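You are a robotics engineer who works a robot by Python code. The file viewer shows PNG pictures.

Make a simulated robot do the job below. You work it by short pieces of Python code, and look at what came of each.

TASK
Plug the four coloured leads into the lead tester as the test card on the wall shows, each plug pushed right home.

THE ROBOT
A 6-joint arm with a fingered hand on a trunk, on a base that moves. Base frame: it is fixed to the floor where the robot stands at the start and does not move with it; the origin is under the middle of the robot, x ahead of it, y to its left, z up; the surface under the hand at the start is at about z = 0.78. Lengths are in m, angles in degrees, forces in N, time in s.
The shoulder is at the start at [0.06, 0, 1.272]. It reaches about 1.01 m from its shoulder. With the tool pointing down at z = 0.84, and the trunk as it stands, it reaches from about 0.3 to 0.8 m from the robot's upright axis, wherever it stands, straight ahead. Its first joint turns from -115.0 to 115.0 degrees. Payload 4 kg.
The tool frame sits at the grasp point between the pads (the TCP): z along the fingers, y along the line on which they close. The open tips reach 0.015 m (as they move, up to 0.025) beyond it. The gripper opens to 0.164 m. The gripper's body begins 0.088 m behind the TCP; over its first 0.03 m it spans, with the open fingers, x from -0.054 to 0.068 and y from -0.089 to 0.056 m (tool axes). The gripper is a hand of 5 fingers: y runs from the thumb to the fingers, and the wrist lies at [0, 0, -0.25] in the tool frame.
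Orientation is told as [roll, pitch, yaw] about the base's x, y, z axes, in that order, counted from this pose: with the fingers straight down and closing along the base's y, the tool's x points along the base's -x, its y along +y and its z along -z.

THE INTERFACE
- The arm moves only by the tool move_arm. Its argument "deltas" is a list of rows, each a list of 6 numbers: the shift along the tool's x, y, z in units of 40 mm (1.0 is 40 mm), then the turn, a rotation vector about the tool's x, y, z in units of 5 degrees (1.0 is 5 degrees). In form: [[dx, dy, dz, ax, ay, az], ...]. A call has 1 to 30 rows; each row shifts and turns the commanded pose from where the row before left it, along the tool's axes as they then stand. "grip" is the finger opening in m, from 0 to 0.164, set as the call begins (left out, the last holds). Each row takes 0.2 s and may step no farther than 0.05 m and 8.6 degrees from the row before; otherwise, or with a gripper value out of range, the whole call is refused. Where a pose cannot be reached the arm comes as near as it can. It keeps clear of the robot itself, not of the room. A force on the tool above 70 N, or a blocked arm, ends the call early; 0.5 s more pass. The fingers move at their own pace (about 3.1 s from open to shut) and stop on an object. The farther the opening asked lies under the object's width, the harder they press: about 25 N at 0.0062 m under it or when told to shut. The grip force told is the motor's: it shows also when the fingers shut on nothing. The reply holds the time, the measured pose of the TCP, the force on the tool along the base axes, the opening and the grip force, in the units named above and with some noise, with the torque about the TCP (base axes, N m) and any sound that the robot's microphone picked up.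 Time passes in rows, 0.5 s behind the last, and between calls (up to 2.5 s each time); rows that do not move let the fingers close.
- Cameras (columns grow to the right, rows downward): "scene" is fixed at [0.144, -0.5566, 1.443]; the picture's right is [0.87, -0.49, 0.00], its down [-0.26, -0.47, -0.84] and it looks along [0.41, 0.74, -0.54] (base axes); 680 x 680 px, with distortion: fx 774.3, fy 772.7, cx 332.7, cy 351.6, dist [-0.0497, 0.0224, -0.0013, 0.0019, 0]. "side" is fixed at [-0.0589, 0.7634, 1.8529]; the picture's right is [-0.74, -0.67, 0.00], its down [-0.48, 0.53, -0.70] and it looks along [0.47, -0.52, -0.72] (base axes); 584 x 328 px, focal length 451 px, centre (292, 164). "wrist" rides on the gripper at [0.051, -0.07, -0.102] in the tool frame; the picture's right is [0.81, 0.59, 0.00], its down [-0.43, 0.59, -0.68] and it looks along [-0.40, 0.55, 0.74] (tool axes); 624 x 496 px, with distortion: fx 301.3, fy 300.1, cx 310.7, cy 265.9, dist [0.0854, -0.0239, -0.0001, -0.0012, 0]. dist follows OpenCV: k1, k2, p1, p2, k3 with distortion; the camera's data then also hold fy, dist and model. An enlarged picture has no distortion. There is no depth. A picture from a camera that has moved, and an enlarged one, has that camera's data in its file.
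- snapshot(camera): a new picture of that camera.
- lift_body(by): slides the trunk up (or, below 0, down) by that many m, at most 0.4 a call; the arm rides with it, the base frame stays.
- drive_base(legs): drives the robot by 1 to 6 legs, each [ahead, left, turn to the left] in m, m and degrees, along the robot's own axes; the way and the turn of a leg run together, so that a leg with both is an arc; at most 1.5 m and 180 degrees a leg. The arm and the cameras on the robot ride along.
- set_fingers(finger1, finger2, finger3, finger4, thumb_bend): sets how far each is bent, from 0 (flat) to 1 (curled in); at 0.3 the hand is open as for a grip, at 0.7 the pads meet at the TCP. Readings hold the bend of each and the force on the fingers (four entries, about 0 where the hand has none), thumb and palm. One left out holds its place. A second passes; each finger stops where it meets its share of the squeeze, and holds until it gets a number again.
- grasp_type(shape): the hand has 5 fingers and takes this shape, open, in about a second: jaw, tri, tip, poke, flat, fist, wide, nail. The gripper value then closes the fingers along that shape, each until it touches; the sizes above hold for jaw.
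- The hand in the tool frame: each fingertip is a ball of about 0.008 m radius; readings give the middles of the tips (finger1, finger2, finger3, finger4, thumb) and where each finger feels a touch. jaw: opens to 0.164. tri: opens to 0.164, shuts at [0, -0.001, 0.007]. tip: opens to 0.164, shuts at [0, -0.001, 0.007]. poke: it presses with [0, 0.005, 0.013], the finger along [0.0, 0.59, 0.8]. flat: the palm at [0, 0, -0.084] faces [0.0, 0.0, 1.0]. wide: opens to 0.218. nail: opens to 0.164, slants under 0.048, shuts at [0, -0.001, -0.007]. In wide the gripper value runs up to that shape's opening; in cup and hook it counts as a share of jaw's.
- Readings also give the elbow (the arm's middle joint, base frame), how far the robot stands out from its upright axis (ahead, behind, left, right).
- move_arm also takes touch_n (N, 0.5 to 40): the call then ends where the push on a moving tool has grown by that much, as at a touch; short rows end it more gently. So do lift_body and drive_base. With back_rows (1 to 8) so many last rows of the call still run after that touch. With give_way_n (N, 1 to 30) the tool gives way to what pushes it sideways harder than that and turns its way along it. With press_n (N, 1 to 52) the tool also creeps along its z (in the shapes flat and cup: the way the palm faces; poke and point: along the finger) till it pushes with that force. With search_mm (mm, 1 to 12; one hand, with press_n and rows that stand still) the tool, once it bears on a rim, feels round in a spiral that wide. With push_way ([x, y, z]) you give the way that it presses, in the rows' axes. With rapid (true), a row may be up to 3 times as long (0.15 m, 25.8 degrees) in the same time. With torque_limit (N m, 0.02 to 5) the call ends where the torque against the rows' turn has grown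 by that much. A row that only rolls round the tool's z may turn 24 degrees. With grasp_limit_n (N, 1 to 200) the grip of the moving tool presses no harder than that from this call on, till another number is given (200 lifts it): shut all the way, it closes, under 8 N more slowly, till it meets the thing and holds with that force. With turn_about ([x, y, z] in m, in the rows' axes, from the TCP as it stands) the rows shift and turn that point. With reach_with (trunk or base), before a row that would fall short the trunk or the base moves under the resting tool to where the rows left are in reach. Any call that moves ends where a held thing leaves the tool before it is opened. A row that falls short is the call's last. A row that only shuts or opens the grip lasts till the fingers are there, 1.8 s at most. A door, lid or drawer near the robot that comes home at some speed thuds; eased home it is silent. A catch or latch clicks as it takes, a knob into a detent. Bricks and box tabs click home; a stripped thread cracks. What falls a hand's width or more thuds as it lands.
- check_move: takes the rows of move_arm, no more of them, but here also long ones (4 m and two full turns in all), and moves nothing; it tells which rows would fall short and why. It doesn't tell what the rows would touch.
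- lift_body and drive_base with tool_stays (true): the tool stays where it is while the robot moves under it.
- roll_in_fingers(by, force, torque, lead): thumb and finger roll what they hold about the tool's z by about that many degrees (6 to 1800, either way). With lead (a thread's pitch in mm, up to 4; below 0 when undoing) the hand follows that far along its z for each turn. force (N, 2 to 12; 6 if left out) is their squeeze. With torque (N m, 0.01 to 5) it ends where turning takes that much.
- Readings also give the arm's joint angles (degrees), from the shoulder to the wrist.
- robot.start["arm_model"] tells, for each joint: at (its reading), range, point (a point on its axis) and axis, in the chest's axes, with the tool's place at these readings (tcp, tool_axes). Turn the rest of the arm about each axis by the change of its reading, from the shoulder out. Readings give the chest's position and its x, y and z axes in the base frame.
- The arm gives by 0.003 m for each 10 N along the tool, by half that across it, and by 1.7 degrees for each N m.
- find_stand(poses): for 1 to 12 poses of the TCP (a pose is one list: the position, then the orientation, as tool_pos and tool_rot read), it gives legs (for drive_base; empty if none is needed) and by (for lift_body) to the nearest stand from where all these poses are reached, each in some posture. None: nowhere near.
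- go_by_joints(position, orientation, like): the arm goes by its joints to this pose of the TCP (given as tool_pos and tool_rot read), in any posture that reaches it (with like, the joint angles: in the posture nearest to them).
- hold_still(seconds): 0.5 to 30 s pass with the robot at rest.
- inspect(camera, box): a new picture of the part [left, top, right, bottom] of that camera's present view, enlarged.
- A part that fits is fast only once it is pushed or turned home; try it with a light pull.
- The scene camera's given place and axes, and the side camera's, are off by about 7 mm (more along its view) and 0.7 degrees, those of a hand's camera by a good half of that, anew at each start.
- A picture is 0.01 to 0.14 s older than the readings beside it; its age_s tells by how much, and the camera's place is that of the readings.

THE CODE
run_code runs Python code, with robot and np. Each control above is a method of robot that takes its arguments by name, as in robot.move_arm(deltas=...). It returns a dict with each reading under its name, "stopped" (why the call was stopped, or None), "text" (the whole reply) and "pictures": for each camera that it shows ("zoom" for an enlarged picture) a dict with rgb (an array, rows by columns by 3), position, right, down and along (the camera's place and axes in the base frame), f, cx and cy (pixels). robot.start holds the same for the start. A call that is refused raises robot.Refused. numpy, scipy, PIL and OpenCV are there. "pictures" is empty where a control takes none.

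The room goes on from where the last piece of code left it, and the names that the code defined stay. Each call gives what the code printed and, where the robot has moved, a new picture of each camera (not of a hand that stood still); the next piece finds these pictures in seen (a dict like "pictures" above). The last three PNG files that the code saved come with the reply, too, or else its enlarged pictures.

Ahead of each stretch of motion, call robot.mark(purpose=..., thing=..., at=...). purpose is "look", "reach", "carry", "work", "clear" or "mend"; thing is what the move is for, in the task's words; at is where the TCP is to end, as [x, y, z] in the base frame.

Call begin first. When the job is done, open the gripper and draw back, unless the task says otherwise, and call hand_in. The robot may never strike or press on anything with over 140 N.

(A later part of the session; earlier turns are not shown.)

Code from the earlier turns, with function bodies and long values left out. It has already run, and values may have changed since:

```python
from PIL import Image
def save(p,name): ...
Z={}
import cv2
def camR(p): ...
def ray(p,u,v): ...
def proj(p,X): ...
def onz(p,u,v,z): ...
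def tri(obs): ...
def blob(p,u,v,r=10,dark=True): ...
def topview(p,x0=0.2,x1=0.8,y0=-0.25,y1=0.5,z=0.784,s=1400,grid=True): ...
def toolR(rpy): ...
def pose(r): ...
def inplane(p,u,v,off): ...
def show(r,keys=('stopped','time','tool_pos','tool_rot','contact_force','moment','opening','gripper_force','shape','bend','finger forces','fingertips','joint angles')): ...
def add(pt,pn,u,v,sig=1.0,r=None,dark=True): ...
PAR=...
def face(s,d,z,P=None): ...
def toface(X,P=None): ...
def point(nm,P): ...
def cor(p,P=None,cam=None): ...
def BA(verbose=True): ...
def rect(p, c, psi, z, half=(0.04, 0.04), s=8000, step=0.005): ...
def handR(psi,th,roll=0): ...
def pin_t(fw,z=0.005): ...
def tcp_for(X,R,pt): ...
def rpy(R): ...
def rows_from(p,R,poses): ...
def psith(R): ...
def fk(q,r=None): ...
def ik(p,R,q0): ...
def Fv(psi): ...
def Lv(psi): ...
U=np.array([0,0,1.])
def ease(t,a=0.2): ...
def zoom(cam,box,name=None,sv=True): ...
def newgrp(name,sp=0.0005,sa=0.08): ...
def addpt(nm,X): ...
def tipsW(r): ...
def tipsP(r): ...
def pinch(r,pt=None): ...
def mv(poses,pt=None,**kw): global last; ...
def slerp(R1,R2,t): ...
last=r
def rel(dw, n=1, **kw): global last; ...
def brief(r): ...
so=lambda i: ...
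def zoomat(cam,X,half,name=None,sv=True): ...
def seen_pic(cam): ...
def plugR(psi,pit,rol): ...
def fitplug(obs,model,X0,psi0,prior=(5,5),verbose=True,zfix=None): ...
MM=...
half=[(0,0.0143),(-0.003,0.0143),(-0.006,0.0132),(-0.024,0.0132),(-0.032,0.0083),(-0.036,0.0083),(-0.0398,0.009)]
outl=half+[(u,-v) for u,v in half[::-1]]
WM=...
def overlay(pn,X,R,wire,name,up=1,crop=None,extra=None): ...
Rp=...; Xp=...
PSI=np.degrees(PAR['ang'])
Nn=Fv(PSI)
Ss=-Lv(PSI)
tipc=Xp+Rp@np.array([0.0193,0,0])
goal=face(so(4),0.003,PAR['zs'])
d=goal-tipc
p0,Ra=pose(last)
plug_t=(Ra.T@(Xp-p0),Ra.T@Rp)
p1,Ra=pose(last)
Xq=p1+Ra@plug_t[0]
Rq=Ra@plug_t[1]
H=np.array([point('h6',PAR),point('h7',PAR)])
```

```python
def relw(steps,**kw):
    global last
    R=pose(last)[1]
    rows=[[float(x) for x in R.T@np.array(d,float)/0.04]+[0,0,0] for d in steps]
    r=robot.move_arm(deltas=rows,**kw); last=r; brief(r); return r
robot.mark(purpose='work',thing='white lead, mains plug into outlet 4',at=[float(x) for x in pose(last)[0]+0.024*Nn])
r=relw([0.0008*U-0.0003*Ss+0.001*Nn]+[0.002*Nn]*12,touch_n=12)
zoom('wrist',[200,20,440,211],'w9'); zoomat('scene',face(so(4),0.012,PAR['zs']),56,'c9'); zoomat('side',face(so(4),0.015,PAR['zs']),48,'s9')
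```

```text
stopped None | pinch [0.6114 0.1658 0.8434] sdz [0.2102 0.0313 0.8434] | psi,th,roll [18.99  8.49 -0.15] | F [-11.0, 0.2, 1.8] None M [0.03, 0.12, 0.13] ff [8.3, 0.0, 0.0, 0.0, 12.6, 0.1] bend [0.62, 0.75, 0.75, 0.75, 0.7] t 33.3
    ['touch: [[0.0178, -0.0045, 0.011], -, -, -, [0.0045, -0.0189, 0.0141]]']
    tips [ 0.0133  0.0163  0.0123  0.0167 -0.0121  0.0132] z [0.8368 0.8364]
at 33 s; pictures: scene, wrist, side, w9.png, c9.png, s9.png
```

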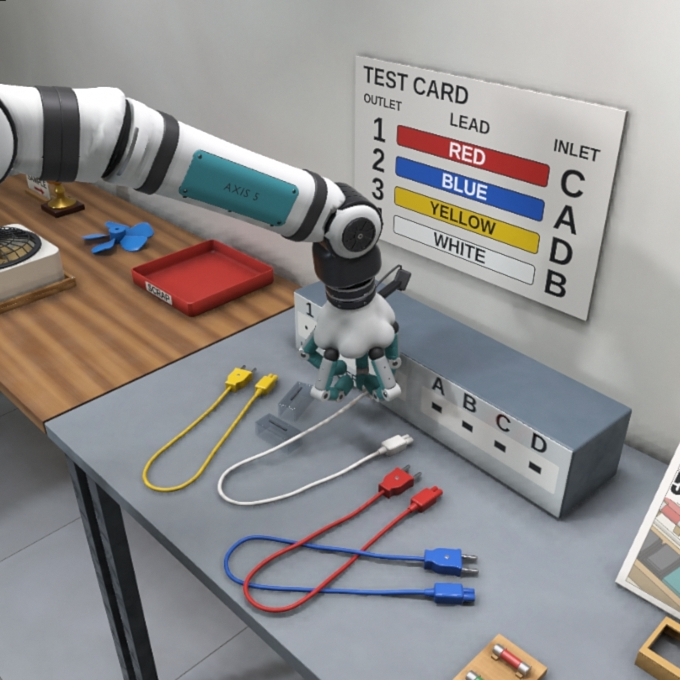

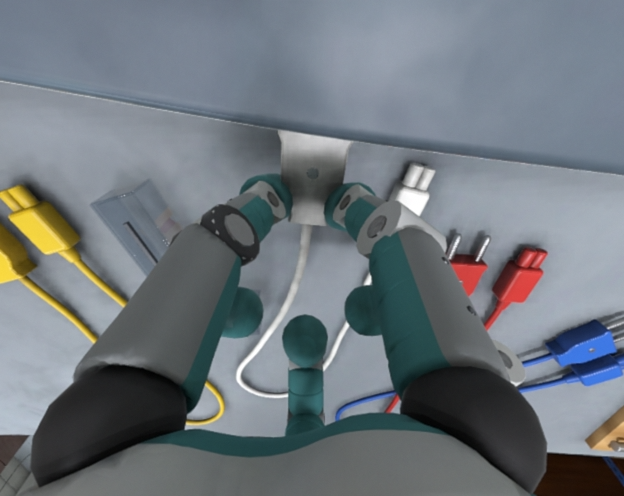

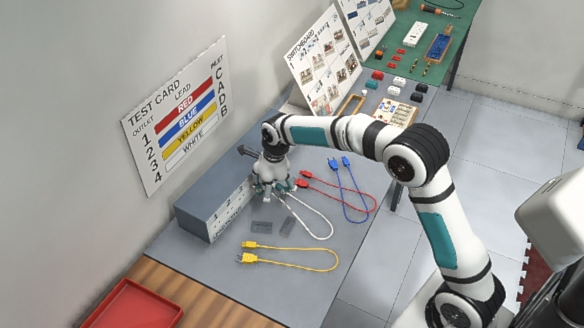

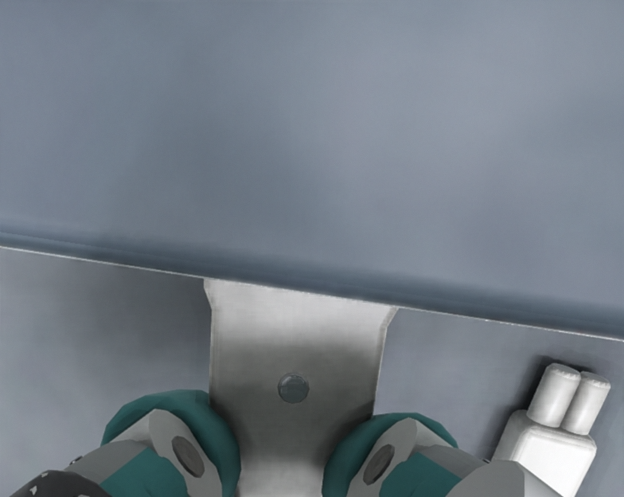

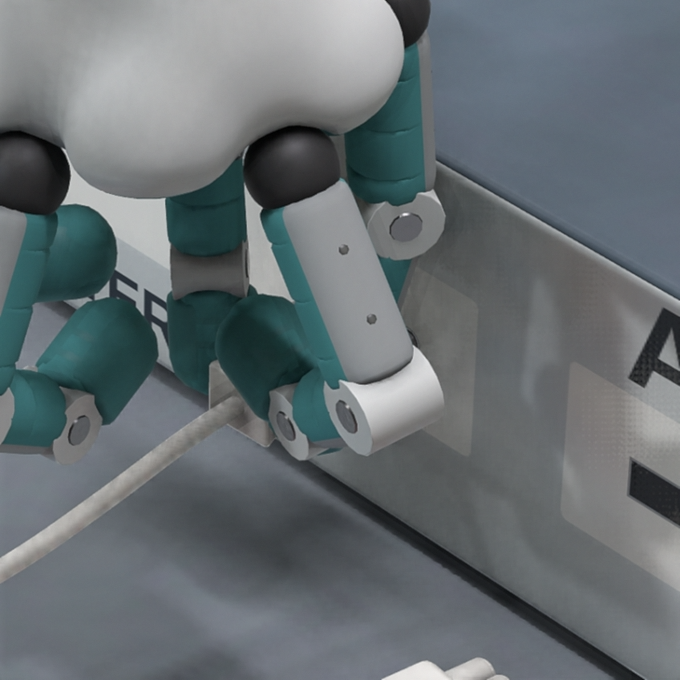

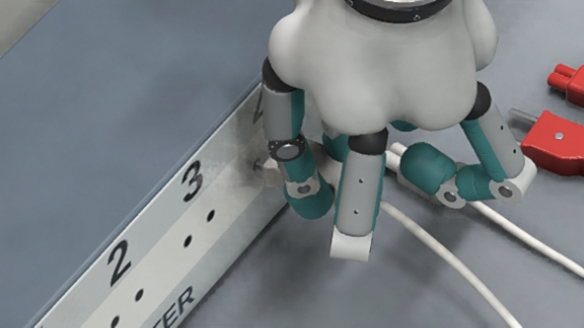

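```python
print('gap',toface(onz(cor(Z['w9']),292,388,PAR['zs']+0.0079))-[0,0.0155,0])
r=relw([0.0015*Nn]*9,touch_n=13)
zoom('wrist',[200,60,440,251],'w9'); zoomat('scene',face(so(4),0.012,PAR['zs']),56,'c9'); zoomat('side',face(so(4),0.015,PAR['zs']),48,'s9')
```

```text
gap [0.2118 0.0052 0.8448]
stopped stopped in row 9: the force on the tool changed by as much as was asked; the commanded pose now lies on the row's line, as far along as the tool got | pinch [0.618  0.168  0.8446] sdz [0.2094 0.0245 0.8446] | psi,th,roll [19.28  8.12  0.2 ] | F [-11.7, 1.1, 2.1] None M [0.04, 0.09, 0.17] ff [7.9, 0.0, 0.0, 0.0, 13.3, 0.1] bend [0.62, 0.75, 0.75, 0.75, 0.73] t 36.0
    ['touch: [[0.0177, -0.0049, 0.0114], -, -, -, [0.0049, -0.0192, 0.0135]]', 'heard: snap', "stopped in row 9: the force on the tool changed by as much as was asked; the commanded pose now lies on the row's line, as far along as the tool got"]
    tips [ 0.0115  0.0166  0.0118  0.0167 -0.0121  0.0132] z [0.8383 0.8377]
at 36 s; pictures: scene, wrist, side, w9.png, c9.png, s9.png
```

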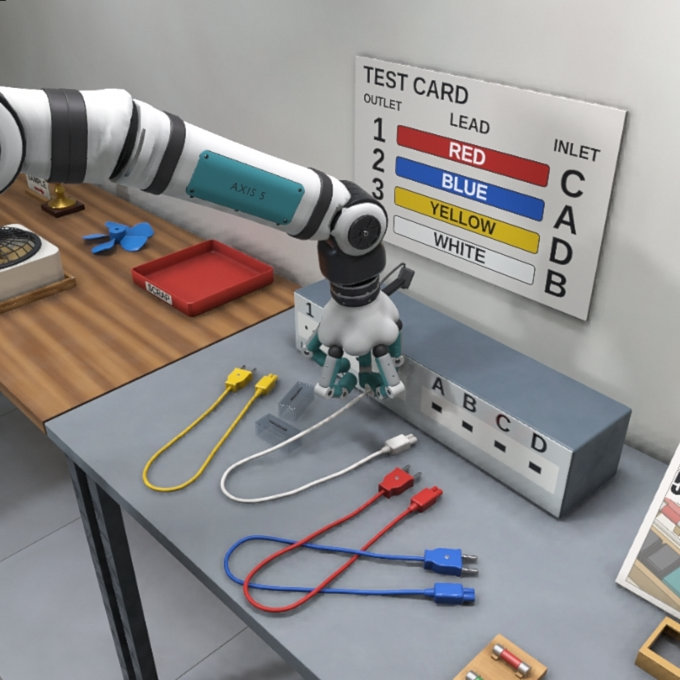

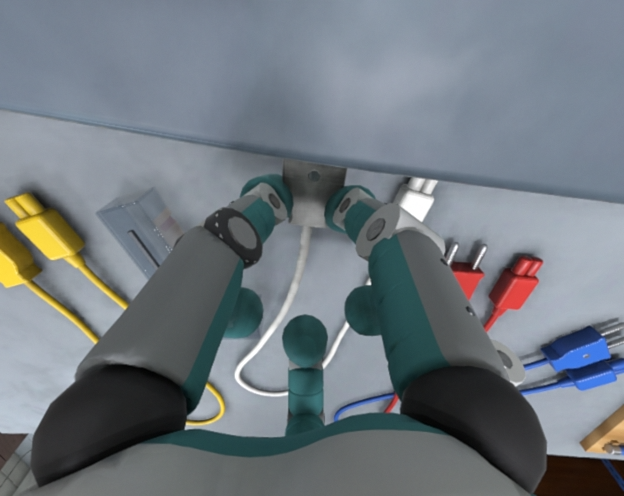

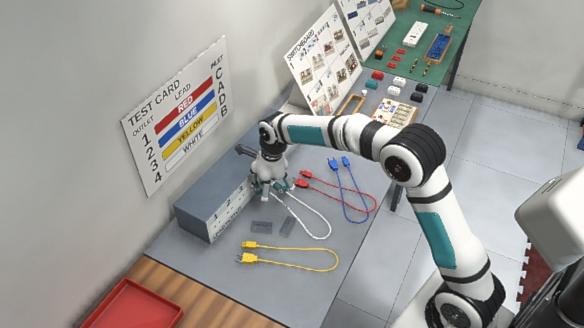

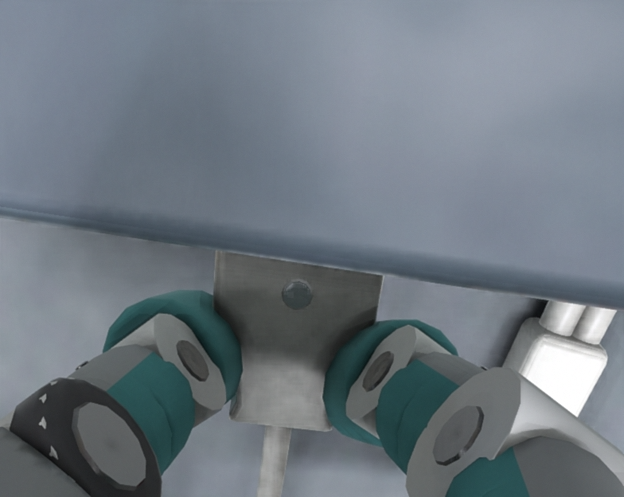

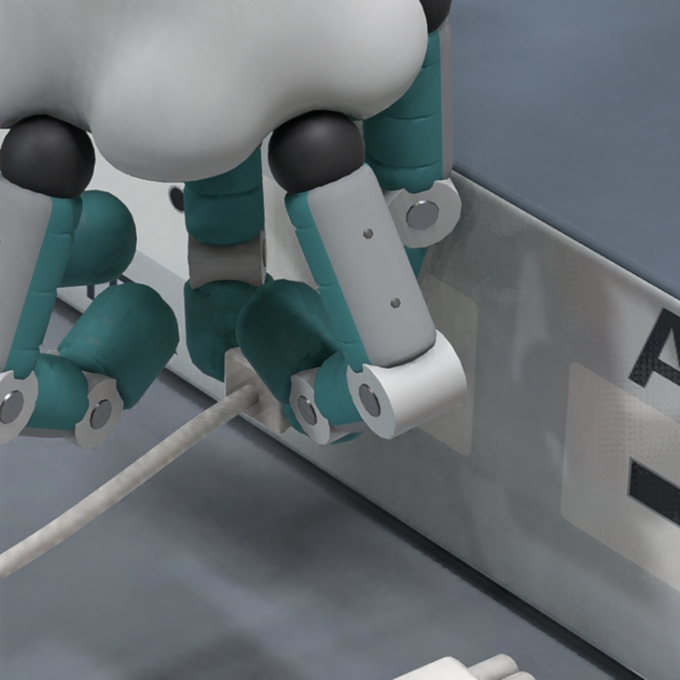

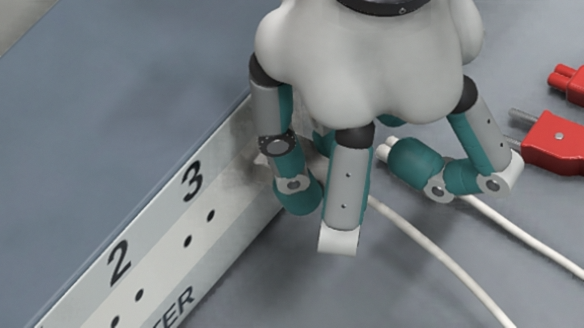

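```python
print('gap',toface(onz(cor(Z['w9']),296,294,PAR['zs']+0.0079))-[0,0.0155,0])
r=relw([-0.003*Nn]*3+[0*Nn]*2)
zoom('wrist',[200,60,440,251],'w9')
Image.fromarray(topview(cor(robot.snapshot(camera='scene')['pictures']['scene'],cam='scene'),z=0.785)).save('top.png')
```

```text
gap [ 0.2115 -0.0005  0.8448]
stopped None | pinch [0.6132 0.1651 0.8449] sdz [0.2113 0.0297 0.8449] | psi,th,roll [18.85  9.27 -0.21] | F [2.2, -0.3, 1.2] [1.6, 0.28, 1.22] M [0.03, -0.04, -0.04] ff [5.4, 0.0, 0.0, 0.1, 4.3, 0.0] bend [0.61, 0.75, 0.75, 0.75, 0.7] t 37.3
    ['touch: [[0.0182, -0.0082, 0.0138], -, -, -, [0.0046, -0.0205, 0.0152]]']
    tips [ 0.0156  0.0143  0.0124  0.0191 -0.0144  0.0143] z [0.8385 0.8371]
at 37 s; pictures: scene, wrist, side, w9.png, top.png
```

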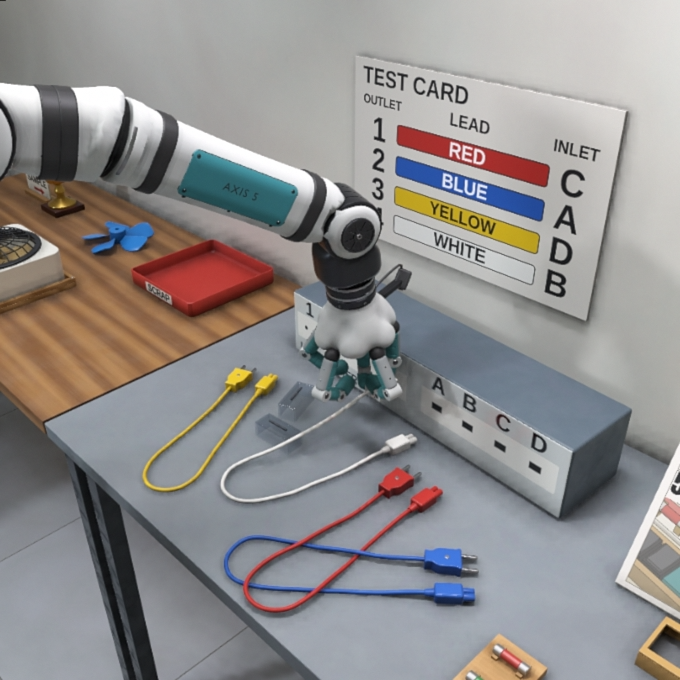

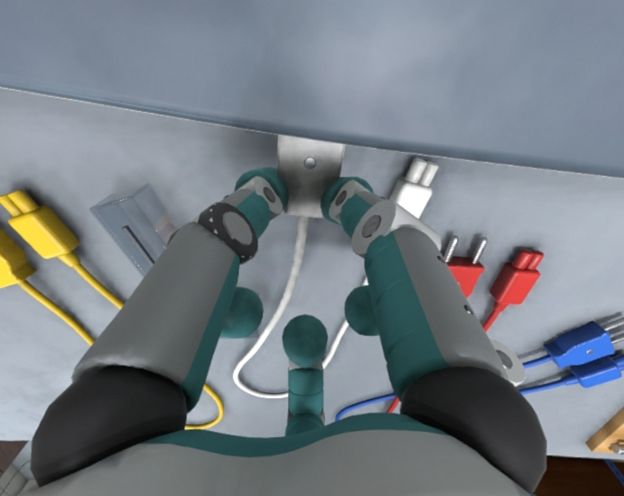

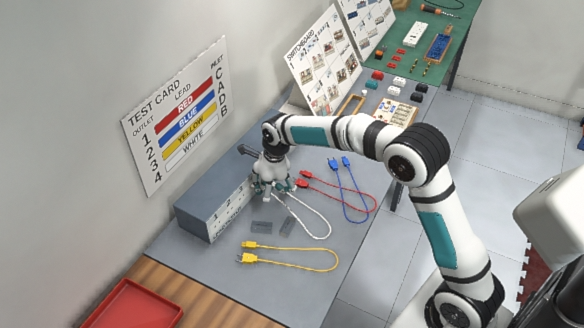

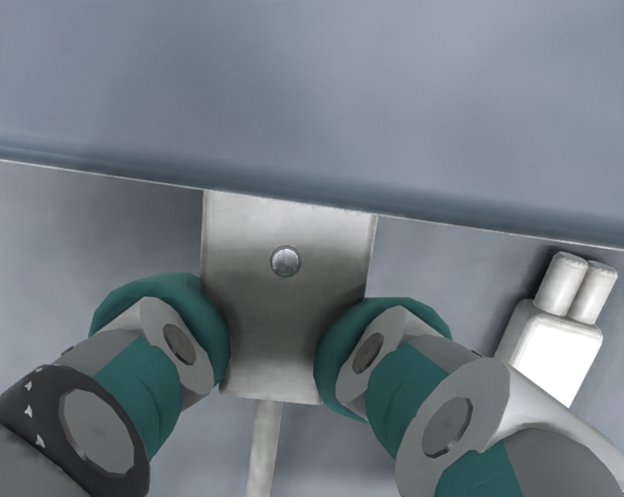

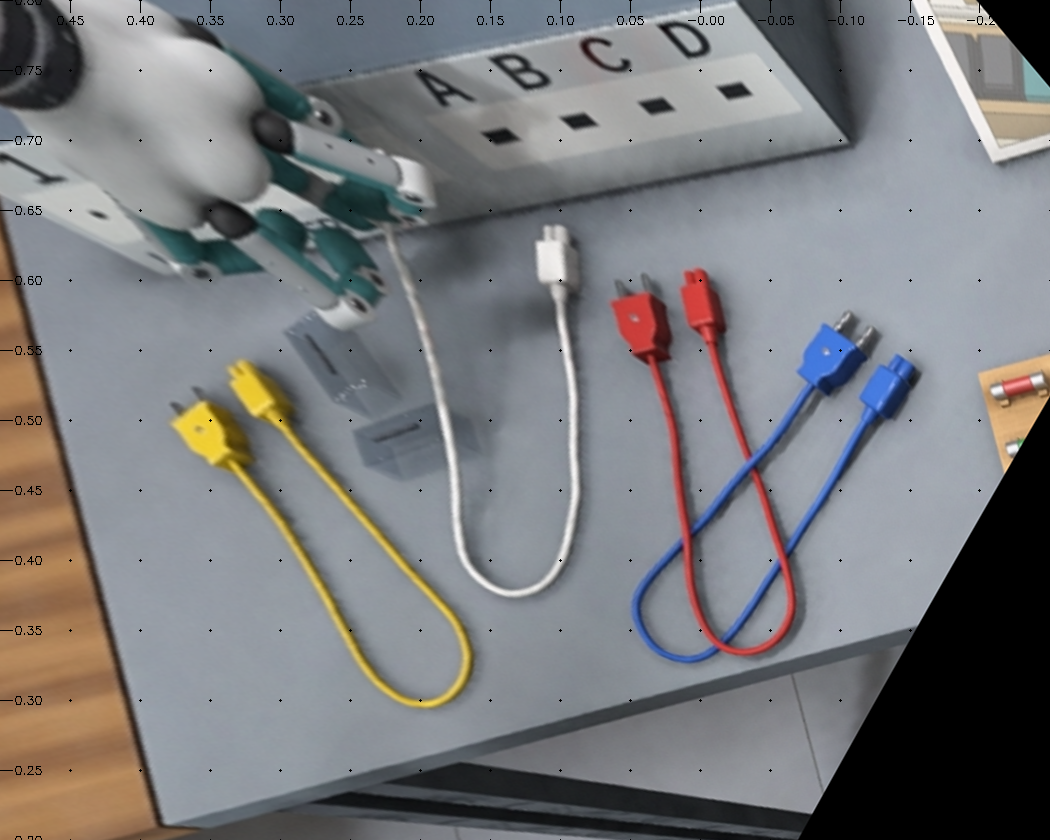

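```python
import time
print('gap',toface(onz(cor(Z['w9']),286,261,PAR['zs']+0.0079))-[0,0.0155,0])
robot.mark(purpose='clear',thing='white lead, mains plug',at=[float(x) for x in pose(last)[0]+0.04*U-0.02*Nn])
r=robot.set_fingers(finger1=0.565,thumb_bend=0.56); last=r; brief(r)
```

```text
gap [ 0.2119 -0.0002  0.8448]
stopped None | pinch [0.6123 0.1638 0.8449] sdz [0.2124 0.0308 0.8449] | psi,th,roll [18.63  8.99 -0.16] | F [-2.2, -2.8, -0.4] [-0.87, -1.53, -0.14] M [-0.03, -0.03, -0.06] ff [1.8, 0.0, 0.0, 0.0, 0.0, 0.0] bend [0.56, 0.75, 0.75, 0.75, 0.34] t 38.6
    ['touch: [[0.0295, -0.0147, 0.0102], -, -, -, -]']
    tips [ 0.0275  0.0207  0.01    0.0433 -0.0312  0.013 ] z [0.8428 0.8421]
at 39 s; pictures: scene, wrist, side
```

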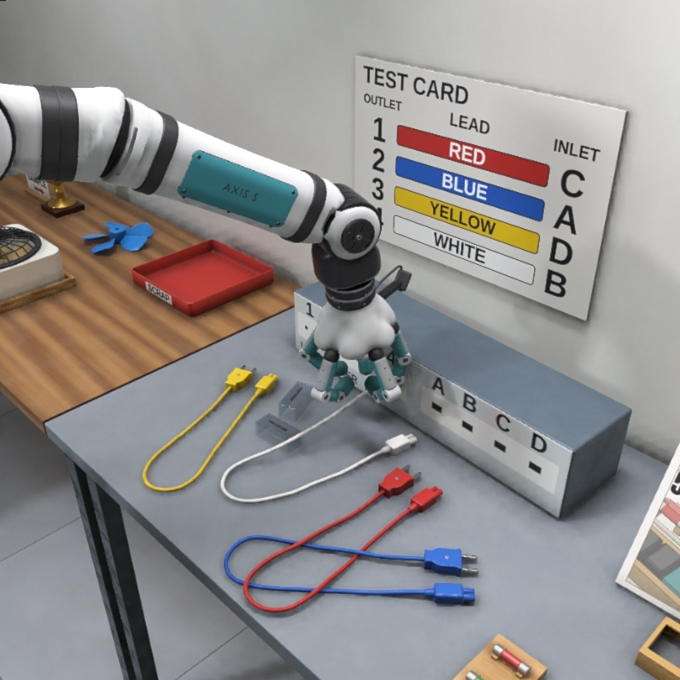

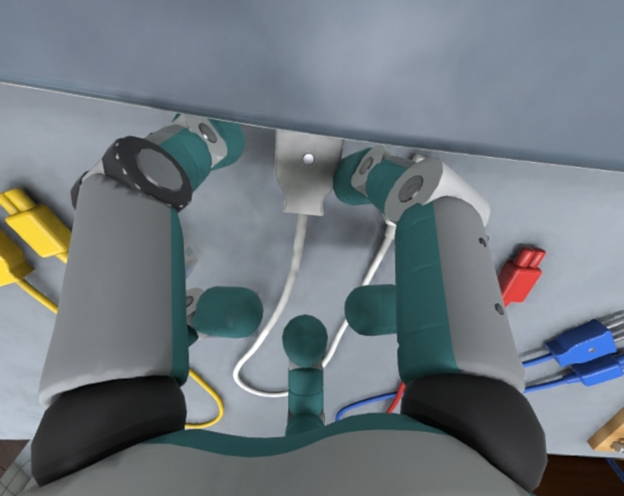

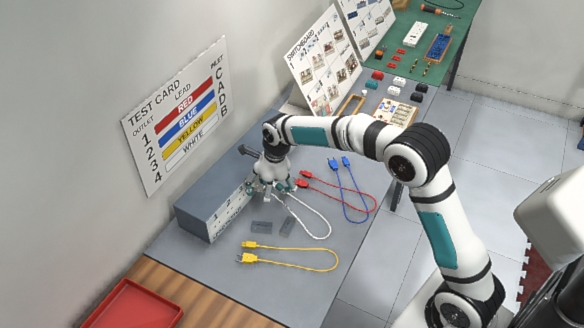

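```python
src='''
import numpy as np
from scipy.spatial.transform import Rotation as Rot
from scipy.interpolate import splprep,splev
import scipy.linalg as sl
def skew(v):
    S=np.zeros(v.shape[:-1]+(3,3)); S[...,0,1]=-v[...,2];S[...,0,2]=v[...,1];S[...,1,0]=v[...,2];S[...,1,2]=-v[...,0];S[...,2,0]=-v[...,1];S[...,2,1]=v[...,0]; return S
def frame(t):
    t=t/np.linalg.norm(t); l=np.cross([0,0,1.],t); l/=np.linalg.norm(l); return np.stack([t,l,np.cross(t,l)],1)
class Sim:
    # frame: x = into the tester (face at x=0), y = left, z above the table
    def __init__(s,leads,covers,Lg=0.13,lam=0.025,mM=0.015,mC=0.008,mcov=0.008,mu=0.6,N=22):
        s.mu=mu; c=[];R=[];m=[];J=[];cp=[];s.ends={};s.rng={}; grp=[]
        for gi,(nm,(pts,psiM,psiC)) in enumerate(leads.items()):
            pts=np.array(pts); tck,u=splprep(pts.T,s=len(pts)*0.0007**2); uu=np.linspace(0,1,400); P=np.array(splev(uu,tck)).T
            L=np.r_[0,np.cumsum(np.linalg.norm(np.diff(P,axis=0),axis=1))]; a=np.linspace(0,L[-1],N+1)
            P=np.stack([np.interp(a,L,P[:,0]),np.interp(a,L,P[:,1]),0.0023+0.0047*(np.exp(-(a/0.06)**2)+np.exp(-((L[-1]-a)/0.06)**2))],1); l=L[-1]/N
            kb=lam*9.81*Lg**3/l; i0=len(c)
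            def plug(node,psi,Lb,hw,mass,nose):
                Q=Rot.from_euler('z',psi,degrees=True).as_matrix(); c.append(node+Q[:,0]*Lb); R.append(Q); m.append((mass,np.array([-0.018,0,0]))); i=len(c)-1; grp.append(gi)
                for u_,w_ in((-0.002,hw),(-0.016,hw),(-0.028 if Lb>0.0405 else -0.038,0.007)):
                    for sy in(-1,1):
                        for sz in(-1,1): cp.append((i,np.array([u_,sy*w_,sz*0.005]),0.002))
                for sy in(-1,1): cp.append((i,np.array([nose,sy*hw*0.7,0]),0.003))
                return i
            iM=plug(P[0],psiM,0.040,0.012,mM,0.016)
            for k in range(N):
                c.append((P[k]+P[k+1])/2); R.append(frame(P[k+1]-P[k])); m.append((lam*l,np.zeros(3))); grp.append(gi)
                for f in(-1/3,0,1/3): cp.append((len(c)-1,np.array([f*l,0,0]),0.0023))
            iC=plug(P[-1],psiC,0.041,0.007,mC,0.009)
            for k in range(N+1):
                i,j=i0+k,i0+k+1; J.append((i,j,R[i].T@(P[k]-c[i]),R[j].T@(P[k]-c[j]),R[i].T@R[j],kb*(2 if k in(0,N) else 1)))
            s.ends[nm+'M']=iM; s.ends[nm+'C']=iC; s.rng[nm]=(i0,iC+1)
        s.cov=[]
        for (x,y,psi,hs) in covers:
            c.append(np.array([x,y,hs[2]])); R.append(Rot.from_euler('z',psi,degrees=True).as_matrix()); m.append((mcov,np.zeros(3))); s.cov.append((len(c)-1,np.array(hs))); grp.append(-len(s.cov))
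            for sx in(-1,1):
                for sy in(-1,1): cp.append((len(c)-1,np.array([sx*(hs[0]-0.001),sy*(hs[1]-0.001),-hs[2]+0.001]),0.001))
        s.c=np.array(c);s.R=np.array(R);s.m=np.array([a for a,b in m]);s.com=np.array([b for a,b in m]); s.n=len(c); s.grp=np.array(grp)
        s.ji,s.jj,s.ja,s.jb,s.jQ,s.jk=[np.array(x) for x in zip(*J)]; s.ci,s.ca,s.cr=[np.array(x) for x in zip(*cp)]
        s.fix={}; s.c0=s.c.copy(); s.R0=s.R.copy(); s.hist=[]
    def step(s,iters=12):
        n=s.n; cs,Rs=s.c.copy(),s.R.copy(); kj=3e3; kc=600.
        for it in range(iters):
            c,R=s.c,s.R; H=np.zeros((n,n,6,6)); g=np.zeros((n,6))
            def acc(i,Ji,j,Jj,r,w):
                Wi=Ji*w[:,None,None]; np.add.at(H,(i,i),np.einsum('nka,nkb->nab',Wi,Ji)); np.add.at(g,i,np.einsum('nka,nk->na',Wi,r))
                if j is not None:
                    Wj=Jj*w[:,None,None]; np.add.at(H,(j,j),np.einsum('nka,nkb->nab',Wj,Jj)); X=np.einsum('nka,nkb->nab',Wi,Jj); np.add.at(H,(i,j),X); np.add.at(H,(j,i),X.transpose(0,2,1)); np.add.at(g,j,np.einsum('nka,nk->na',Wj,r))
            def PJ(v): return np.concatenate([np.broadcast_to(np.eye(3),(len(v),3,3)),-skew(v)],2)
            a=np.einsum('nab,nb->na',R[s.ji],s.ja); b=np.einsum('nab,nb->na',R[s.jj],s.jb)
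            acc(s.ji,PJ(a),s.jj,-PJ(b),c[s.ji]+a-c[s.jj]-b,np.full(len(a),kj))
            rv=Rot.from_matrix(R[s.jj]@(R[s.ji]@s.jQ).transpose(0,2,1)).as_rotvec(); Jr=np.broadcast_to(np.c_[np.zeros((3,3)),np.eye(3)],(len(a),3,6))
            acc(s.ji,-Jr,s.jj,Jr,rv,s.jk)
            v=np.einsum('nab,nb->na',R,s.com); g+=PJ(v)[:,2,:]*(s.m*9.81)[:,None]
            v=np.einsum('nab,nb->na',R[s.ci],s.ca); X=c[s.ci]+v; Xs=cs[s.ci]+np.einsum('nab,nb->na',Rs[s.ci],s.ca); JP=PJ(v)
            free=~np.isin(s.ci,list(s.fix))
            def contact(k,pen,nrm,j=None,mu=s.mu):
                if len(k)==0: return
                i=s.ci[k]; Ji=JP[k]; D=X[k]-Xs[k]; Jj=None
                if j is not None:
                    vj=X[k]-c[j]; Jj=-PJ(vj); D=D-(X[k]-cs[j]-np.einsum('nab,nb->na',Rs[j]@R[j].transpose(0,2,1),vj))
                acc(i,np.einsum('nk,nka->na',nrm,Ji)[:,None],j,None if j is None else np.einsum('nk,nka->na',nrm,Jj)[:,None],-pen[:,None],np.full(len(k),kc))
                T=np.eye(3)-nrm[:,:,None]*nrm[:,None]; Dt=np.einsum('nab,nb->na',T,D)
                w=mu*np.minimum(kc*pen,0.15)/np.maximum(np.linalg.norm(Dt,axis=1),3e-5)
                acc(i,T@Ji,j,None if j is None else T@Jj,Dt,w)
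            pen=s.cr-X[:,2]; k=np.where((pen>0)&free)[0]; contact(k,pen[k],np.tile([0,0,1.],(len(k),1)))
            pen=s.cr+X[:,0]; k=np.where((pen>0)&free&(X[:,2]<0.105)&(X[:,1]<0)&(X[:,1]>-0.5))[0]; contact(k,np.minimum(pen[k],0.002),np.tile([-1,0,0.],(len(k),1)))
            for j,hs in s.cov:
                q=(X-c[j])@R[j]; e=np.abs(q)-hs; o=np.maximum(e,0); dist=np.linalg.norm(o,axis=1)+np.minimum(e.max(1),0)
                k=np.where((dist<s.cr)&(s.ci!=j))[0]
                if len(k):
                    nl=o[k]+(e[k].max(1,keepdims=True)<=0)*(e[k]==e[k].max(1,keepdims=True)); nl=nl*np.sign(q[k]); nl/=np.linalg.norm(nl,axis=1,keepdims=True)
                    contact(k,np.minimum((s.cr-dist)[k],0.002),nl@R[j].T,np.full(len(k),j))
            dr=Rot.from_matrix(R@Rs.transpose(0,2,1)).as_rotvec(); kv=np.array([0.02]*3+[1e-5]*3); kd=np.array([0.4]*3+[6e-4]*3)
            g+=np.c_[c-cs,dr]*kv
            for i in range(n): H[i,i]+=np.diag(kv+kd)
            for i,(p,Q) in s.fix.items():
                kk=np.array([1e4]*3+[10.]*3); H[i,i]+=np.diag(kk); g[i]+=kk*np.r_[c[i]-p,Rot.from_matrix(R[i]@Q.T).as_rotvec()]
            dx=-sl.solve(H.transpose(0,2,1,3).reshape(6*n,6*n),g.ravel(),assume_a='pos').reshape(n,6)
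            sc=min(1,0.004/max(np.abs(dx[:,:3]).max(),1e-9),0.12/max(np.abs(dx[:,3:]).max(),1e-9)); dx*=sc
            s.c=c+dx[:,:3]; s.R=Rot.from_rotvec(dx[:,3:]).as_matrix()@R
    def move(s,end,way,ds=0.003,iters=10):
        i=s.ends[end]; p=s.c[i].copy(); a=np.degrees(np.arctan2(s.R[i][1,0],s.R[i][0,0]))
        for w in way:
            q=np.array(w[:3]); n=int(max(np.linalg.norm(q-p)/ds,abs(w[3]-a)/2,1))
            for k in range(1,n+1):
                s.fix[i]=(p+(q-p)*k/n,Rot.from_euler('z',a+(w[3]-a)*k/n,degrees=True).as_matrix()); s.step(iters)
            p,a=q,w[3]; s.hist.append((s.c.copy(),s.R.copy()))
        for k in range(6): s.step(iters)
    def state(s,end):
        i=s.ends[end]; e=Rot.from_matrix(s.R[i]).as_euler('ZYX',degrees=True); return 's %.3f d %.3f z %.3f psi %.0f pit %.0f roll %.0f'%(-s.c[i,1],-s.c[i,0],s.c[i,2],*e)
    def covers(s):
        return [(round(np.linalg.norm(s.c[j]-s.c0[j])*1000),round(np.degrees(Rot.from_matrix(s.R[j]@s.R0[j].T).magnitude()))) for j,_ in s.cov]
'''
open('rod.py','w').write(src); exec(src)
ZT=0.782
def w2f(X): f=toface(X); return np.array([-f[1],-f[0],X[2]-ZT])
def f2w(x): return face(-x[1],-x[0],x[2]+ZT)
def px2f(c,r): return w2f(np.array([0.8-r/1400,0.5-c/1400,0.785]))[:2]
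Yp=[(230,463),(255,492),(280,528),(305,570),(330,615),(352,652),(378,685),(405,702),(430,705),(455,694),(468,670),(467,640),(450,610),(420,576),(385,540),(350,500),(315,458),(283,421)]
Rp_=[(654,356),(666,395),(675,440),(681,490),(687,540),(692,585),(703,625),(722,646),(748,652),(775,642),(791,615),(790,575),(777,530),(758,475),(740,425),(724,378),(711,337)]
Bp=[(812,384),(785,422),(753,463),(715,507),(680,547),(650,580),(637,608),(643,637),(665,656),(693,659),(720,644),(750,610),(785,560),(815,512),(845,460),(873,410)]
Wp=[(497,341),(510,380),(518,425),(520,475),(518,530),(517,580),(520,620),(536,650),(562,661),(590,651),(608,620),(610,580),(602,530),(588,475),(577,425),(566,375),(557,339)]
Wp=[(c+1,r-3) for c,r in Wp]
LEADS={'Y':([px2f(*q) for q in Yp],35-PSI,35-PSI),'R':([px2f(*q) for q in Rp_],13-PSI,13-PSI),'B':([px2f(*q) for q in Bp],-35-PSI,-34-PSI),'W':([px2f(*q) for q in Wp],15.5-PSI,12-PSI)}
COV=[]
for cs_ in([(527,205),(620,231),(512,360),(415,333)],[(366,383),(287,435),(474,543),(550,490)]):
    P=np.array([w2f(onz(cor(Z['d']),*q,0.805)) for q in cs_]); m_=P.mean(0); ax=(P[0]+P[1]-P[2]-P[3])/2
    COV.append((m_[0],m_[1],np.degrees(np.arctan2(ax[1],ax[0])),(np.linalg.norm(ax)/2,np.linalg.norm(P[0]-P[1]+P[3]-P[2])/4,0.0115)))
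print(COV, w2f(onz(cor(Z['d']),512,435,0.782)), w2f(onz(cor(Z['d']),512,360,0.805)))
for k,v in LEADS.items(): P=np.array(v[0]); print(k,np.linalg.norm(np.diff(P,axis=0),axis=1).sum(),P[0],P[-1])
pic_now=robot.snapshot(camera='scene')['pictures']['scene']; pic_side=robot.snapshot(camera='side')['pictures']['side']
t0=time.time(); res={}
for Lg,mC in[(0.09,0.008),(0.13,0.008),(0.18,0.008)]:
    sm=Sim({'W':LEADS['W']},COV,Lg=Lg,mC=mC)
    for k in range(5): sm.step()
    a=sm.state('WC')
    sm.move('WM',[(-0.05,-0.214,0.04,2),(-0.038,-0.21,0.055,0),(0,-0.211,0.055,0)]); res[Lg]=sm; print(Lg,a,'->',sm.state('WC'),sm.covers(),time.time()-t0)
print('real C7 front',toface(np.array([0.8-238/1400,0.5-555/1400,0.785])))
```

```text
[(np.float64(-0.09252253606916735), np.float64(-0.12025591397254204), np.float64(24.583116125627992), (np.float64(0.029853898520473737), np.float64(0.013301154508112771), 0.0115)), (np.float64(-0.15525041244971935), np.float64(-0.1614682562187409), np.float64(97.69288956805856), (np.float64(0.030743802064396697), np.float64(0.012990289696248786), 0.0115))] [-0.1146 -0.1441  0.    ] [-0.1141 -0.1448  0.023 ]
Y 0.49715478810839114 [-0.1382 -0.0162] [-0.116  -0.0592]
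R 0.48585613594958027 [-0.1213 -0.3281] [-0.1158 -0.3707]
B 0.48816571375311124 [-0.1626 -0.4351] [-0.1892 -0.4743]
W 0.49768801712469124 [-0.0873 -0.2212] [-0.0941 -0.2636]
0.09 s 0.263 d 0.053 z 0.007 psi 1 pit -0 roll 0 -> s 0.261 d 0.053 z 0.007 psi 5 pit -0 roll 0 [(0, 0), (0, 0)] 2.044022560119629
0.13 s 0.263 d 0.053 z 0.007 psi 1 pit -0 roll 0 -> s 0.261 d 0.051 z 0.007 psi 8 pit -0 roll 0 [(0, 0), (0, 0)] 3.7389492988586426
0.18 s 0.263 d 0.053 z 0.007 psi 1 pit -0 roll 0 -> s 0.279 d 0.034 z 0.007 psi -17 pit -0 roll 0 [(0, 0), (0, 0)] 5.588197469711304
real C7 front [0.2749 0.025  0.785 ]
at 39 s; pictures: none, as the robot has not moved
```

```python
def drawsim(sm,pic,cam,col=(255,0,255),im=None,up=2):
    p=cor(pic,cam=cam)
    if im is None: im=cv2.resize(np.asarray(pic['rgb']).astype(np.uint8),None,fx=up,fy=up,interpolation=cv2.INTER_CUBIC)
    for nm,(a,b) in sm.rng.items():
        uv=(proj(p,np.array([f2w(x) for x in sm.c[a:b]]))+0.5)*up-0.5
        cv2.polylines(im,[np.round(uv*16).astype(np.int32)],False,col,1,cv2.LINE_AA,4)
    return im
im=None;im2=None
for (Lg,mC,mu),col in zip([(0.13,0.003,0.6),(0.16,0.004,0.6),(0.2,0.008,0.6),(0.2,0.004,1.0),(0.25,0.008,0.6)],[(255,0,0),(0,200,0),(0,0,255),(255,0,255),(0,255,255)]):
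    sm=Sim({'W':LEADS['W']},COV,Lg=Lg,mC=mC,mu=mu)
    for k in range(5): sm.step()
    sm.move('WM',[(-0.05,-0.214,0.04,2),(-0.038,-0.21,0.055,0),(0,-0.211,0.055,0)],ds=0.002,iters=14); print(Lg,mC,mu,'->',sm.state('WC'),sm.covers())
    im=drawsim(sm,pic_now,'scene',col,im,3); im2=drawsim(sm,pic_side,'side',col,im2,6)
Image.fromarray(im[1130:1560,620:1300]).save('o1.png'); Image.fromarray(im2[1050:1500,1550:2100]).save('o2.png')
```

```text
0.13 0.003 0.6 -> s 0.274 d 0.033 z 0.007 psi -3 pit -0 roll 0 [(0, 0), (0, 0)]
0.16 0.004 0.6 -> s 0.279 d 0.024 z 0.007 psi -10 pit -0 roll 0 [(0, 0), (0, 0)]
0.2 0.008 0.6 -> s 0.280 d 0.026 z 0.007 psi -15 pit -0 roll 3 [(0, 0), (0, 0)]
0.2 0.004 1.0 -> s 0.280 d 0.025 z 0.008 psi -14 pit -0 roll 6 [(0, 0), (0, 0)]
0.25 0.008 0.6 -> s 0.278 d 0.018 z 0.008 psi -13 pit 0 roll 8 [(0, 0), (0, 0)]
at 39 s; pictures: o1.png, o2.png
```

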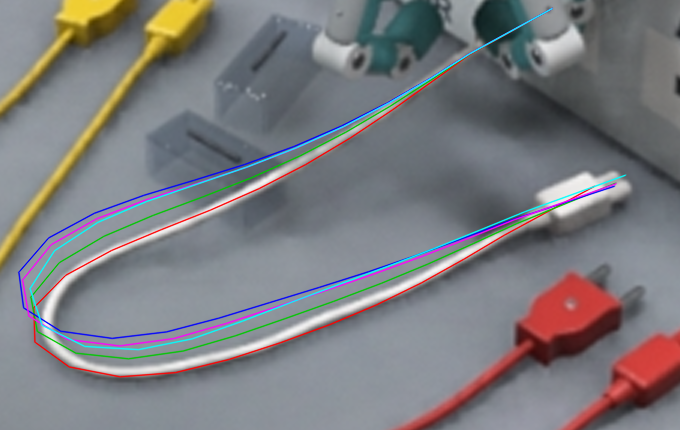

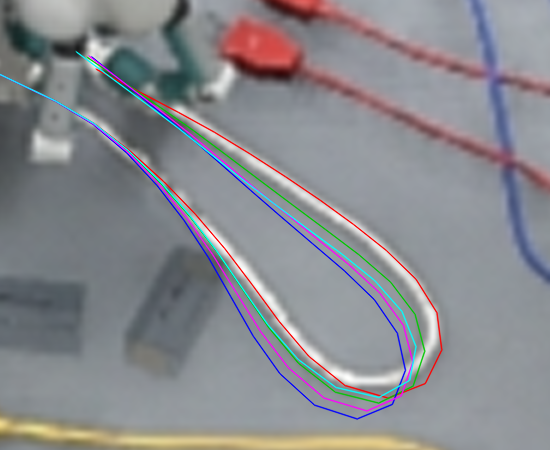

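```python
import copy
def plot(sm,hist=None,title='',sc=800):
    im=np.full((int(0.5*sc),int(0.66*sc),3),200,np.uint8)
    T=lambda P:np.round(np.stack([(0.1-np.atleast_2d(P)[:,1])*sc,(0.04-np.atleast_2d(P)[:,0])*sc],1)).astype(np.int32)
    cv2.polylines(im,[T(np.array([[0.04,0,0],[0,0,0],[0,-0.497,0],[0.04,-0.497,0]]))],False,(0,0,0),1)
    e=np.array([w2f(np.array([0.215,0.389,0.78])),w2f(np.array([0.372,-0.165,0.78]))]); cv2.polylines(im,[T(e)],False,(0,0,0),1)
    cols=dict(Y=(200,170,0),R=(220,0,0),B=(0,0,220),W=(255,255,255))
    for k,v in LEADS.items():
        if k not in sm.rng: cv2.polylines(im,[T(np.array(v[0]))],False,tuple(int(0.35*a+0.65*200) for a in cols[k]),1,cv2.LINE_AA)
    for c,R in (sm.hist if hist is None else hist):
        for nm,(a,b) in sm.rng.items(): cv2.polylines(im,[T(c[a:b])],False,(140,140,140),1,cv2.LINE_AA)
    for (c,R),col in(((sm.c0,sm.R0),(150,150,150)),((sm.c,sm.R),(0,0,0))):
        for j,hs in sm.cov: cv2.polylines(im,[T(c[j]+np.array([[1,1,0],[1,-1,0],[-1,-1,0],[-1,1,0]])*hs@R[j].T)],True,col,1,cv2.LINE_AA)
    for nm,(a,b) in sm.rng.items():
        cv2.polylines(im,[T(sm.c[a:b])],False,cols[nm],2,cv2.LINE_AA)
        for i,(Lb,hw) in((a,(0.04,0.013)),(b-1,(0.03,0.009))): cv2.fillPoly(im,[T(sm.c[i]+np.array([[0,hw,0],[0,-hw,0],[-Lb,-hw,0],[-Lb,hw,0]])@sm.R[i].T)],cols[nm])
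    cv2.putText(im,title+' '+str(sm.covers()),(5,im.shape[0]-8),0,0.5,(0,0,0),1); return im
def grid(ims,name,nc=3):
    while len(ims)%nc: ims=ims+[ims[0]*0]
    Image.fromarray(np.vstack([np.hstack(ims[i:i+nc]) for i in range(0,len(ims),nc)])).save(name)
def mk(keys,**kw):
    k=dict(Lg=0.14,mC=0.003,mM=0.006,mcov=0.005,mu=0.6); k.update(kw)
    sm=Sim({a:LEADS[a] for a in keys},COV,**k)
    for i in range(5): sm.step()
    return sm
def W(s,d,z,psi=0): return (-d,-s,z,psi)
SO={str(i):so(i) for i in(1,2,3,4)}; SO.update({k:PAR['sA']+i*PAR['pitch2'] for i,k in enumerate('ABCD')}); print(SO)
def fin(k): return [W(SO[k],0.035,0.055),W(SO[k],0,0.055)]
ims=[]
sm=mk('Y'); print(sm.state('YM'),sm.state('YC'))
sm.move('YM',[W(0,0.10,0.09,24),W(0.08,0.08,0.10,10),W(0.153,0.05,0.08,0)]+fin('3')); print('a',sm.state('YC')); ims.append(plot(sm,title='a mains first'))
s0,d0=-sm.c[sm.ends['YC'],1],-sm.c[sm.ends['YC'],0]; sm.hist=[]
sm.move('YC',[W(s0,d0+0.05,0.12,10),W(0.1,0.1,0.25,0),W(0.3,0.1,0.22,0),W(0.44,0.06,0.1,0)]+fin('D')); ims.append(plot(sm,title='a then C7'))
sm=mk('Y')
sm.move('YC',[W(0.045,0.09,0.10,24),W(0.15,0.12,0.2,10),W(0.3,0.12,0.2,0),W(0.44,0.06,0.1,0)]+fin('D')); print('b',sm.state('YM')); ims.append(plot(sm,title='b C7 first high'))
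sm=mk('Y')
sm.move('YC',[W(0.045,0.11,0.05,24),W(0.08,0.2,0.07,10),W(0.2,0.22,0.07,0),W(0.35,0.16,0.07,0),W(0.44,0.07,0.06,0)]+fin('D')); print('c',sm.state('YM')); ims.append(plot(sm,title='c C7 first low'))
sm=mk('R')
sm.move('RC',[W(0.38,0.07,0.04,0)]+fin('C')); print('r',sm.state('RM')); ims.append(plot(sm,title='red C7'))
s0,d0=-sm.c[sm.ends['RM'],1],-sm.c[sm.ends['RM'],0]; sm.hist=[]
sm.move('RM',[W(s0,d0+0.03,0.10,0),W(0.2,0.08,0.16,0),W(0.06,0.06,0.14,0)]+fin('1')); ims.append(plot(sm,title='red M'))
grid(ims,'o1.png')
```

```text
{'1': np.float64(0.03730711500612157), '2': np.float64(0.09523349461799493), '3': np.float64(0.15315987422986832), '4': np.float64(0.2110862538417417), 'A': np.float64(0.29719183525366755), 'B': np.float64(0.34926213863747946), 'C': np.float64(0.40133244202129137), 'D': np.float64(0.4534027454051032)}
s -0.000 d 0.101 z 0.007 psi 24 pit -0 roll 0 s 0.042 d 0.078 z 0.007 psi 24 pit -1 roll 0
a s 0.024 d 0.077 z 0.007 psi 55 pit -0 roll 0
b s 0.062 d 0.136 z 0.007 psi 69 pit 0 roll -0
c s 0.086 d 0.206 z 0.007 psi 88 pit -0 roll -0
r s 0.308 d 0.061 z 0.007 psi 22 pit -0 roll -0
at 39 s; pictures: o1.png
```

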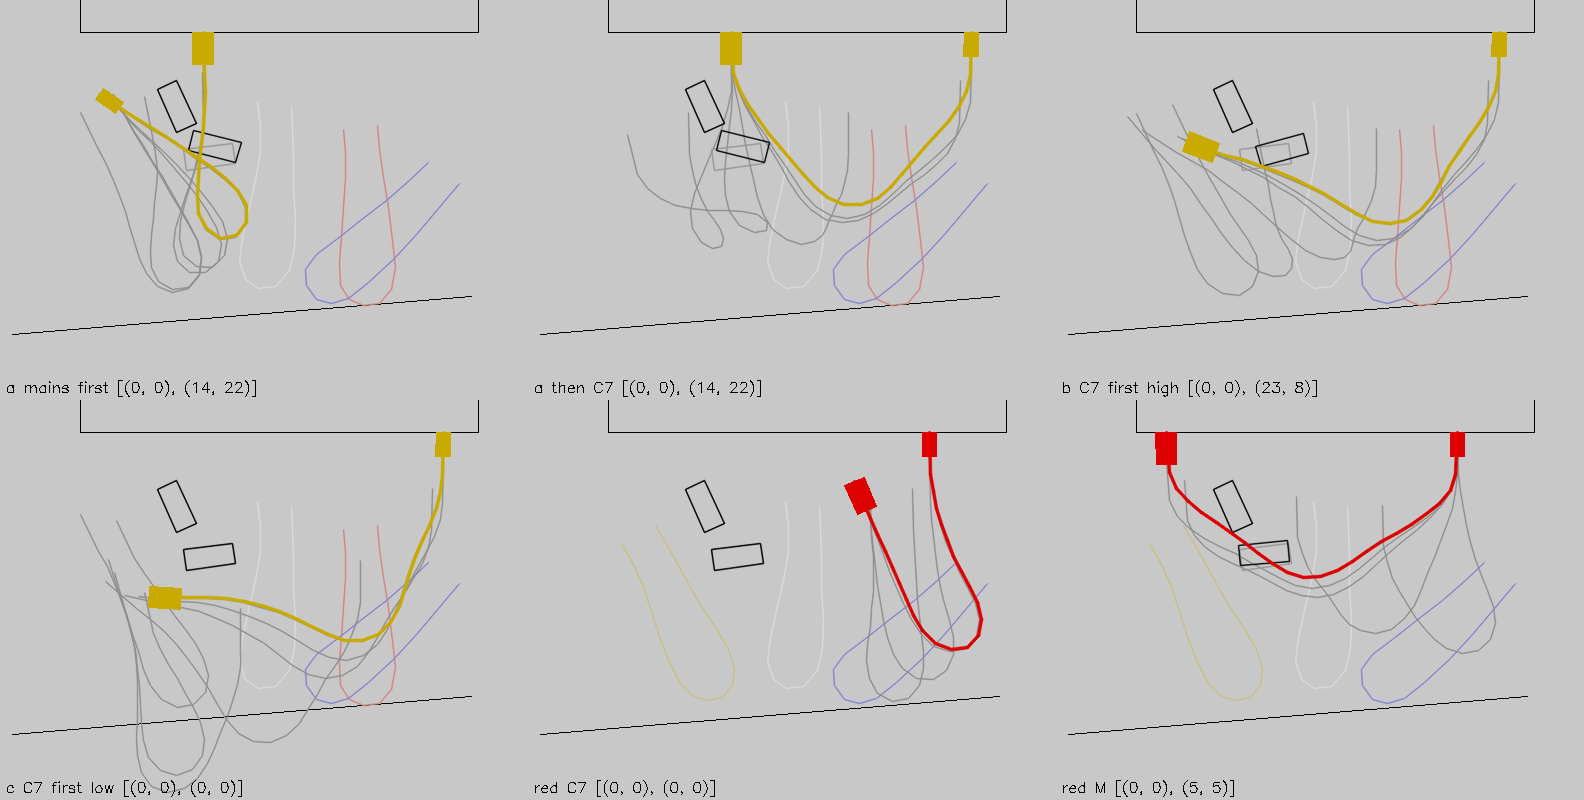

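```python
src2=src.replace("            dr=Rot.from_matrix(R@Rs.transpose(0,2,1))","""            # cord against cord
            if not hasattr(s,'seg'):
                s.seg=np.where(s.grp>=0)[0]; s.sa=np.zeros((n,3)); s.sb=np.zeros((n,3)); s.sr=np.full(n,0.0023)
                s.sb[s.ji]=s.ja; s.sa[s.jj]=s.jb
                for nm,i in s.ends.items():
                    s.sr[i]=0.0068; s.sa[i]=[0.004,0,0]; s.sb[i]=[-0.033,0,0]
                I,Jx=np.triu_indices(len(s.seg),1); I,Jx=s.seg[I],s.seg[Jx]; k=(s.grp[I]!=s.grp[Jx])|(Jx-I>3); s.pI,s.pJ=I[k],Jx[k]; s.side={}
            A=c+np.einsum('nab,nb->na',R,s.sa); B=c+np.einsum('nab,nb->na',R,s.sb); Mi=(A+B)/2; Ln=np.linalg.norm(B-A,axis=1)/2+s.sr
            k=np.linalg.norm(Mi[s.pI]-Mi[s.pJ],axis=1)<Ln[s.pI]+Ln[s.pJ]; I,Jx=s.pI[k],s.pJ[k]
            if len(I):
                d1=B[I]-A[I];d2=B[Jx]-A[Jx];r_=A[I]-A[Jx]; dot=lambda x,y:(x*y).sum(1)
                a_,e_,f_,c_,b_=dot(d1,d1),dot(d2,d2),dot(d2,r_),dot(d1,r_),dot(d1,d2)
                u=np.clip((b_*f_-c_*e_)/np.maximum(a_*e_-b_*b_,1e-12),0,1); t=np.clip((b_*u+f_)/e_,0,1); u=np.clip((b_*t-c_)/a_,0,1)
                Pi=A[I]+u[:,None]*d1;Pj=A[Jx]+t[:,None]*d2; dd=np.linalg.norm(Pi-Pj,axis=1); pen=s.sr[I]+s.sr[Jx]-dd; k=pen>0
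                if k.any():
                    I,Jx,Pi,Pj,pen=I[k],Jx[k],Pi[k],Pj[k],np.minimum(pen[k],0.0015); nrm=(Pi-Pj)/np.maximum(dd[k],1e-9)[:,None]; Pm=(Pi+Pj)/2
                    vi=Pm-c[I];vj=Pm-c[Jx]; Ji=PJ(vi);Jj=-PJ(vj)
                    D=-(cs[I]+np.einsum('nab,nb->na',Rs[I]@R[I].transpose(0,2,1),vi))+(cs[Jx]+np.einsum('nab,nb->na',Rs[Jx]@R[Jx].transpose(0,2,1),vj))
                    acc(I,np.einsum('nk,nka->na',nrm,Ji)[:,None],Jx,np.einsum('nk,nka->na',nrm,Jj)[:,None],-pen[:,None],np.full(len(I),kc*0.5))
                    T=np.eye(3)-nrm[:,:,None]*nrm[:,None]; Dt=np.einsum('nab,nb->na',T,D)
                    acc(I,T@Ji,Jx,T@Jj,Dt,s.mu*0.7*np.minimum(kc*0.5*pen,0.15)/np.maximum(np.linalg.norm(Dt,axis=1),3e-5))
            dr=Rot.from_matrix(R@Rs.transpose(0,2,1))""").replace("sc=min(1,0.004/","sc=min(1,0.002/")
src2=src2.replace("s.fix={};","""
        if 'R' in s.rng and 'B' in s.rng:
            a,b=s.rng['R']; s.c[a:b,2]+=0.005
        s.fix={};""".lstrip('\n').lstrip())
open('rod.py','w').write(src2); exec(src2)
import os; print(os.cpu_count())
t0=time.time()
base=mk('YRBW'); base.move('WM',[(-0.05,-0.214,0.04,2),(-0.038,-0.21,0.055,0),(0,-0.211,0.055,0)],ds=0.002); base.hist=[]; print(base.state('WC'),time.time()-t0)
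def here(sm,e): i=sm.ends[e]; return -sm.c[i,1],-sm.c[i,0],np.degrees(np.arctan2(sm.R[i][1,0],sm.R[i][0,0]))
ims=[]
sm=copy.deepcopy(base); sm.move('RC',[W(0.375,0.08,0.04,0)]+fin('C'),ds=0.002); print(sm.state('RM'),sm.state('BM'),time.time()-t0); ims.append(plot(sm,title='red C7')); sm.hist=[]; b1=copy.deepcopy(sm)
s0,d0,a0=here(sm,'RM'); sm.move('RM',[W(s0,d0+0.02,0.10,a0/2),W(0.2,0.07,0.16,0),W(0.06,0.05,0.14,0)]+fin('1'),ds=0.002); ims.append(plot(sm,title='red M')); sm.hist=[]; b2=copy.deepcopy(sm); print(time.time()-t0)
grid(ims,'o1.png',2)
```

```text
2
s 0.276 d 0.031 z 0.007 psi -5 pit -0 roll 0 12.822988271713257
s 0.312 d 0.058 z 0.007 psi 19 pit 0 roll 0 s 0.464 d 0.135 z 0.007 psi -46 pit -0 roll -0 28.867018699645996
86.33174848556519
at 39 s; pictures: o1.png
```

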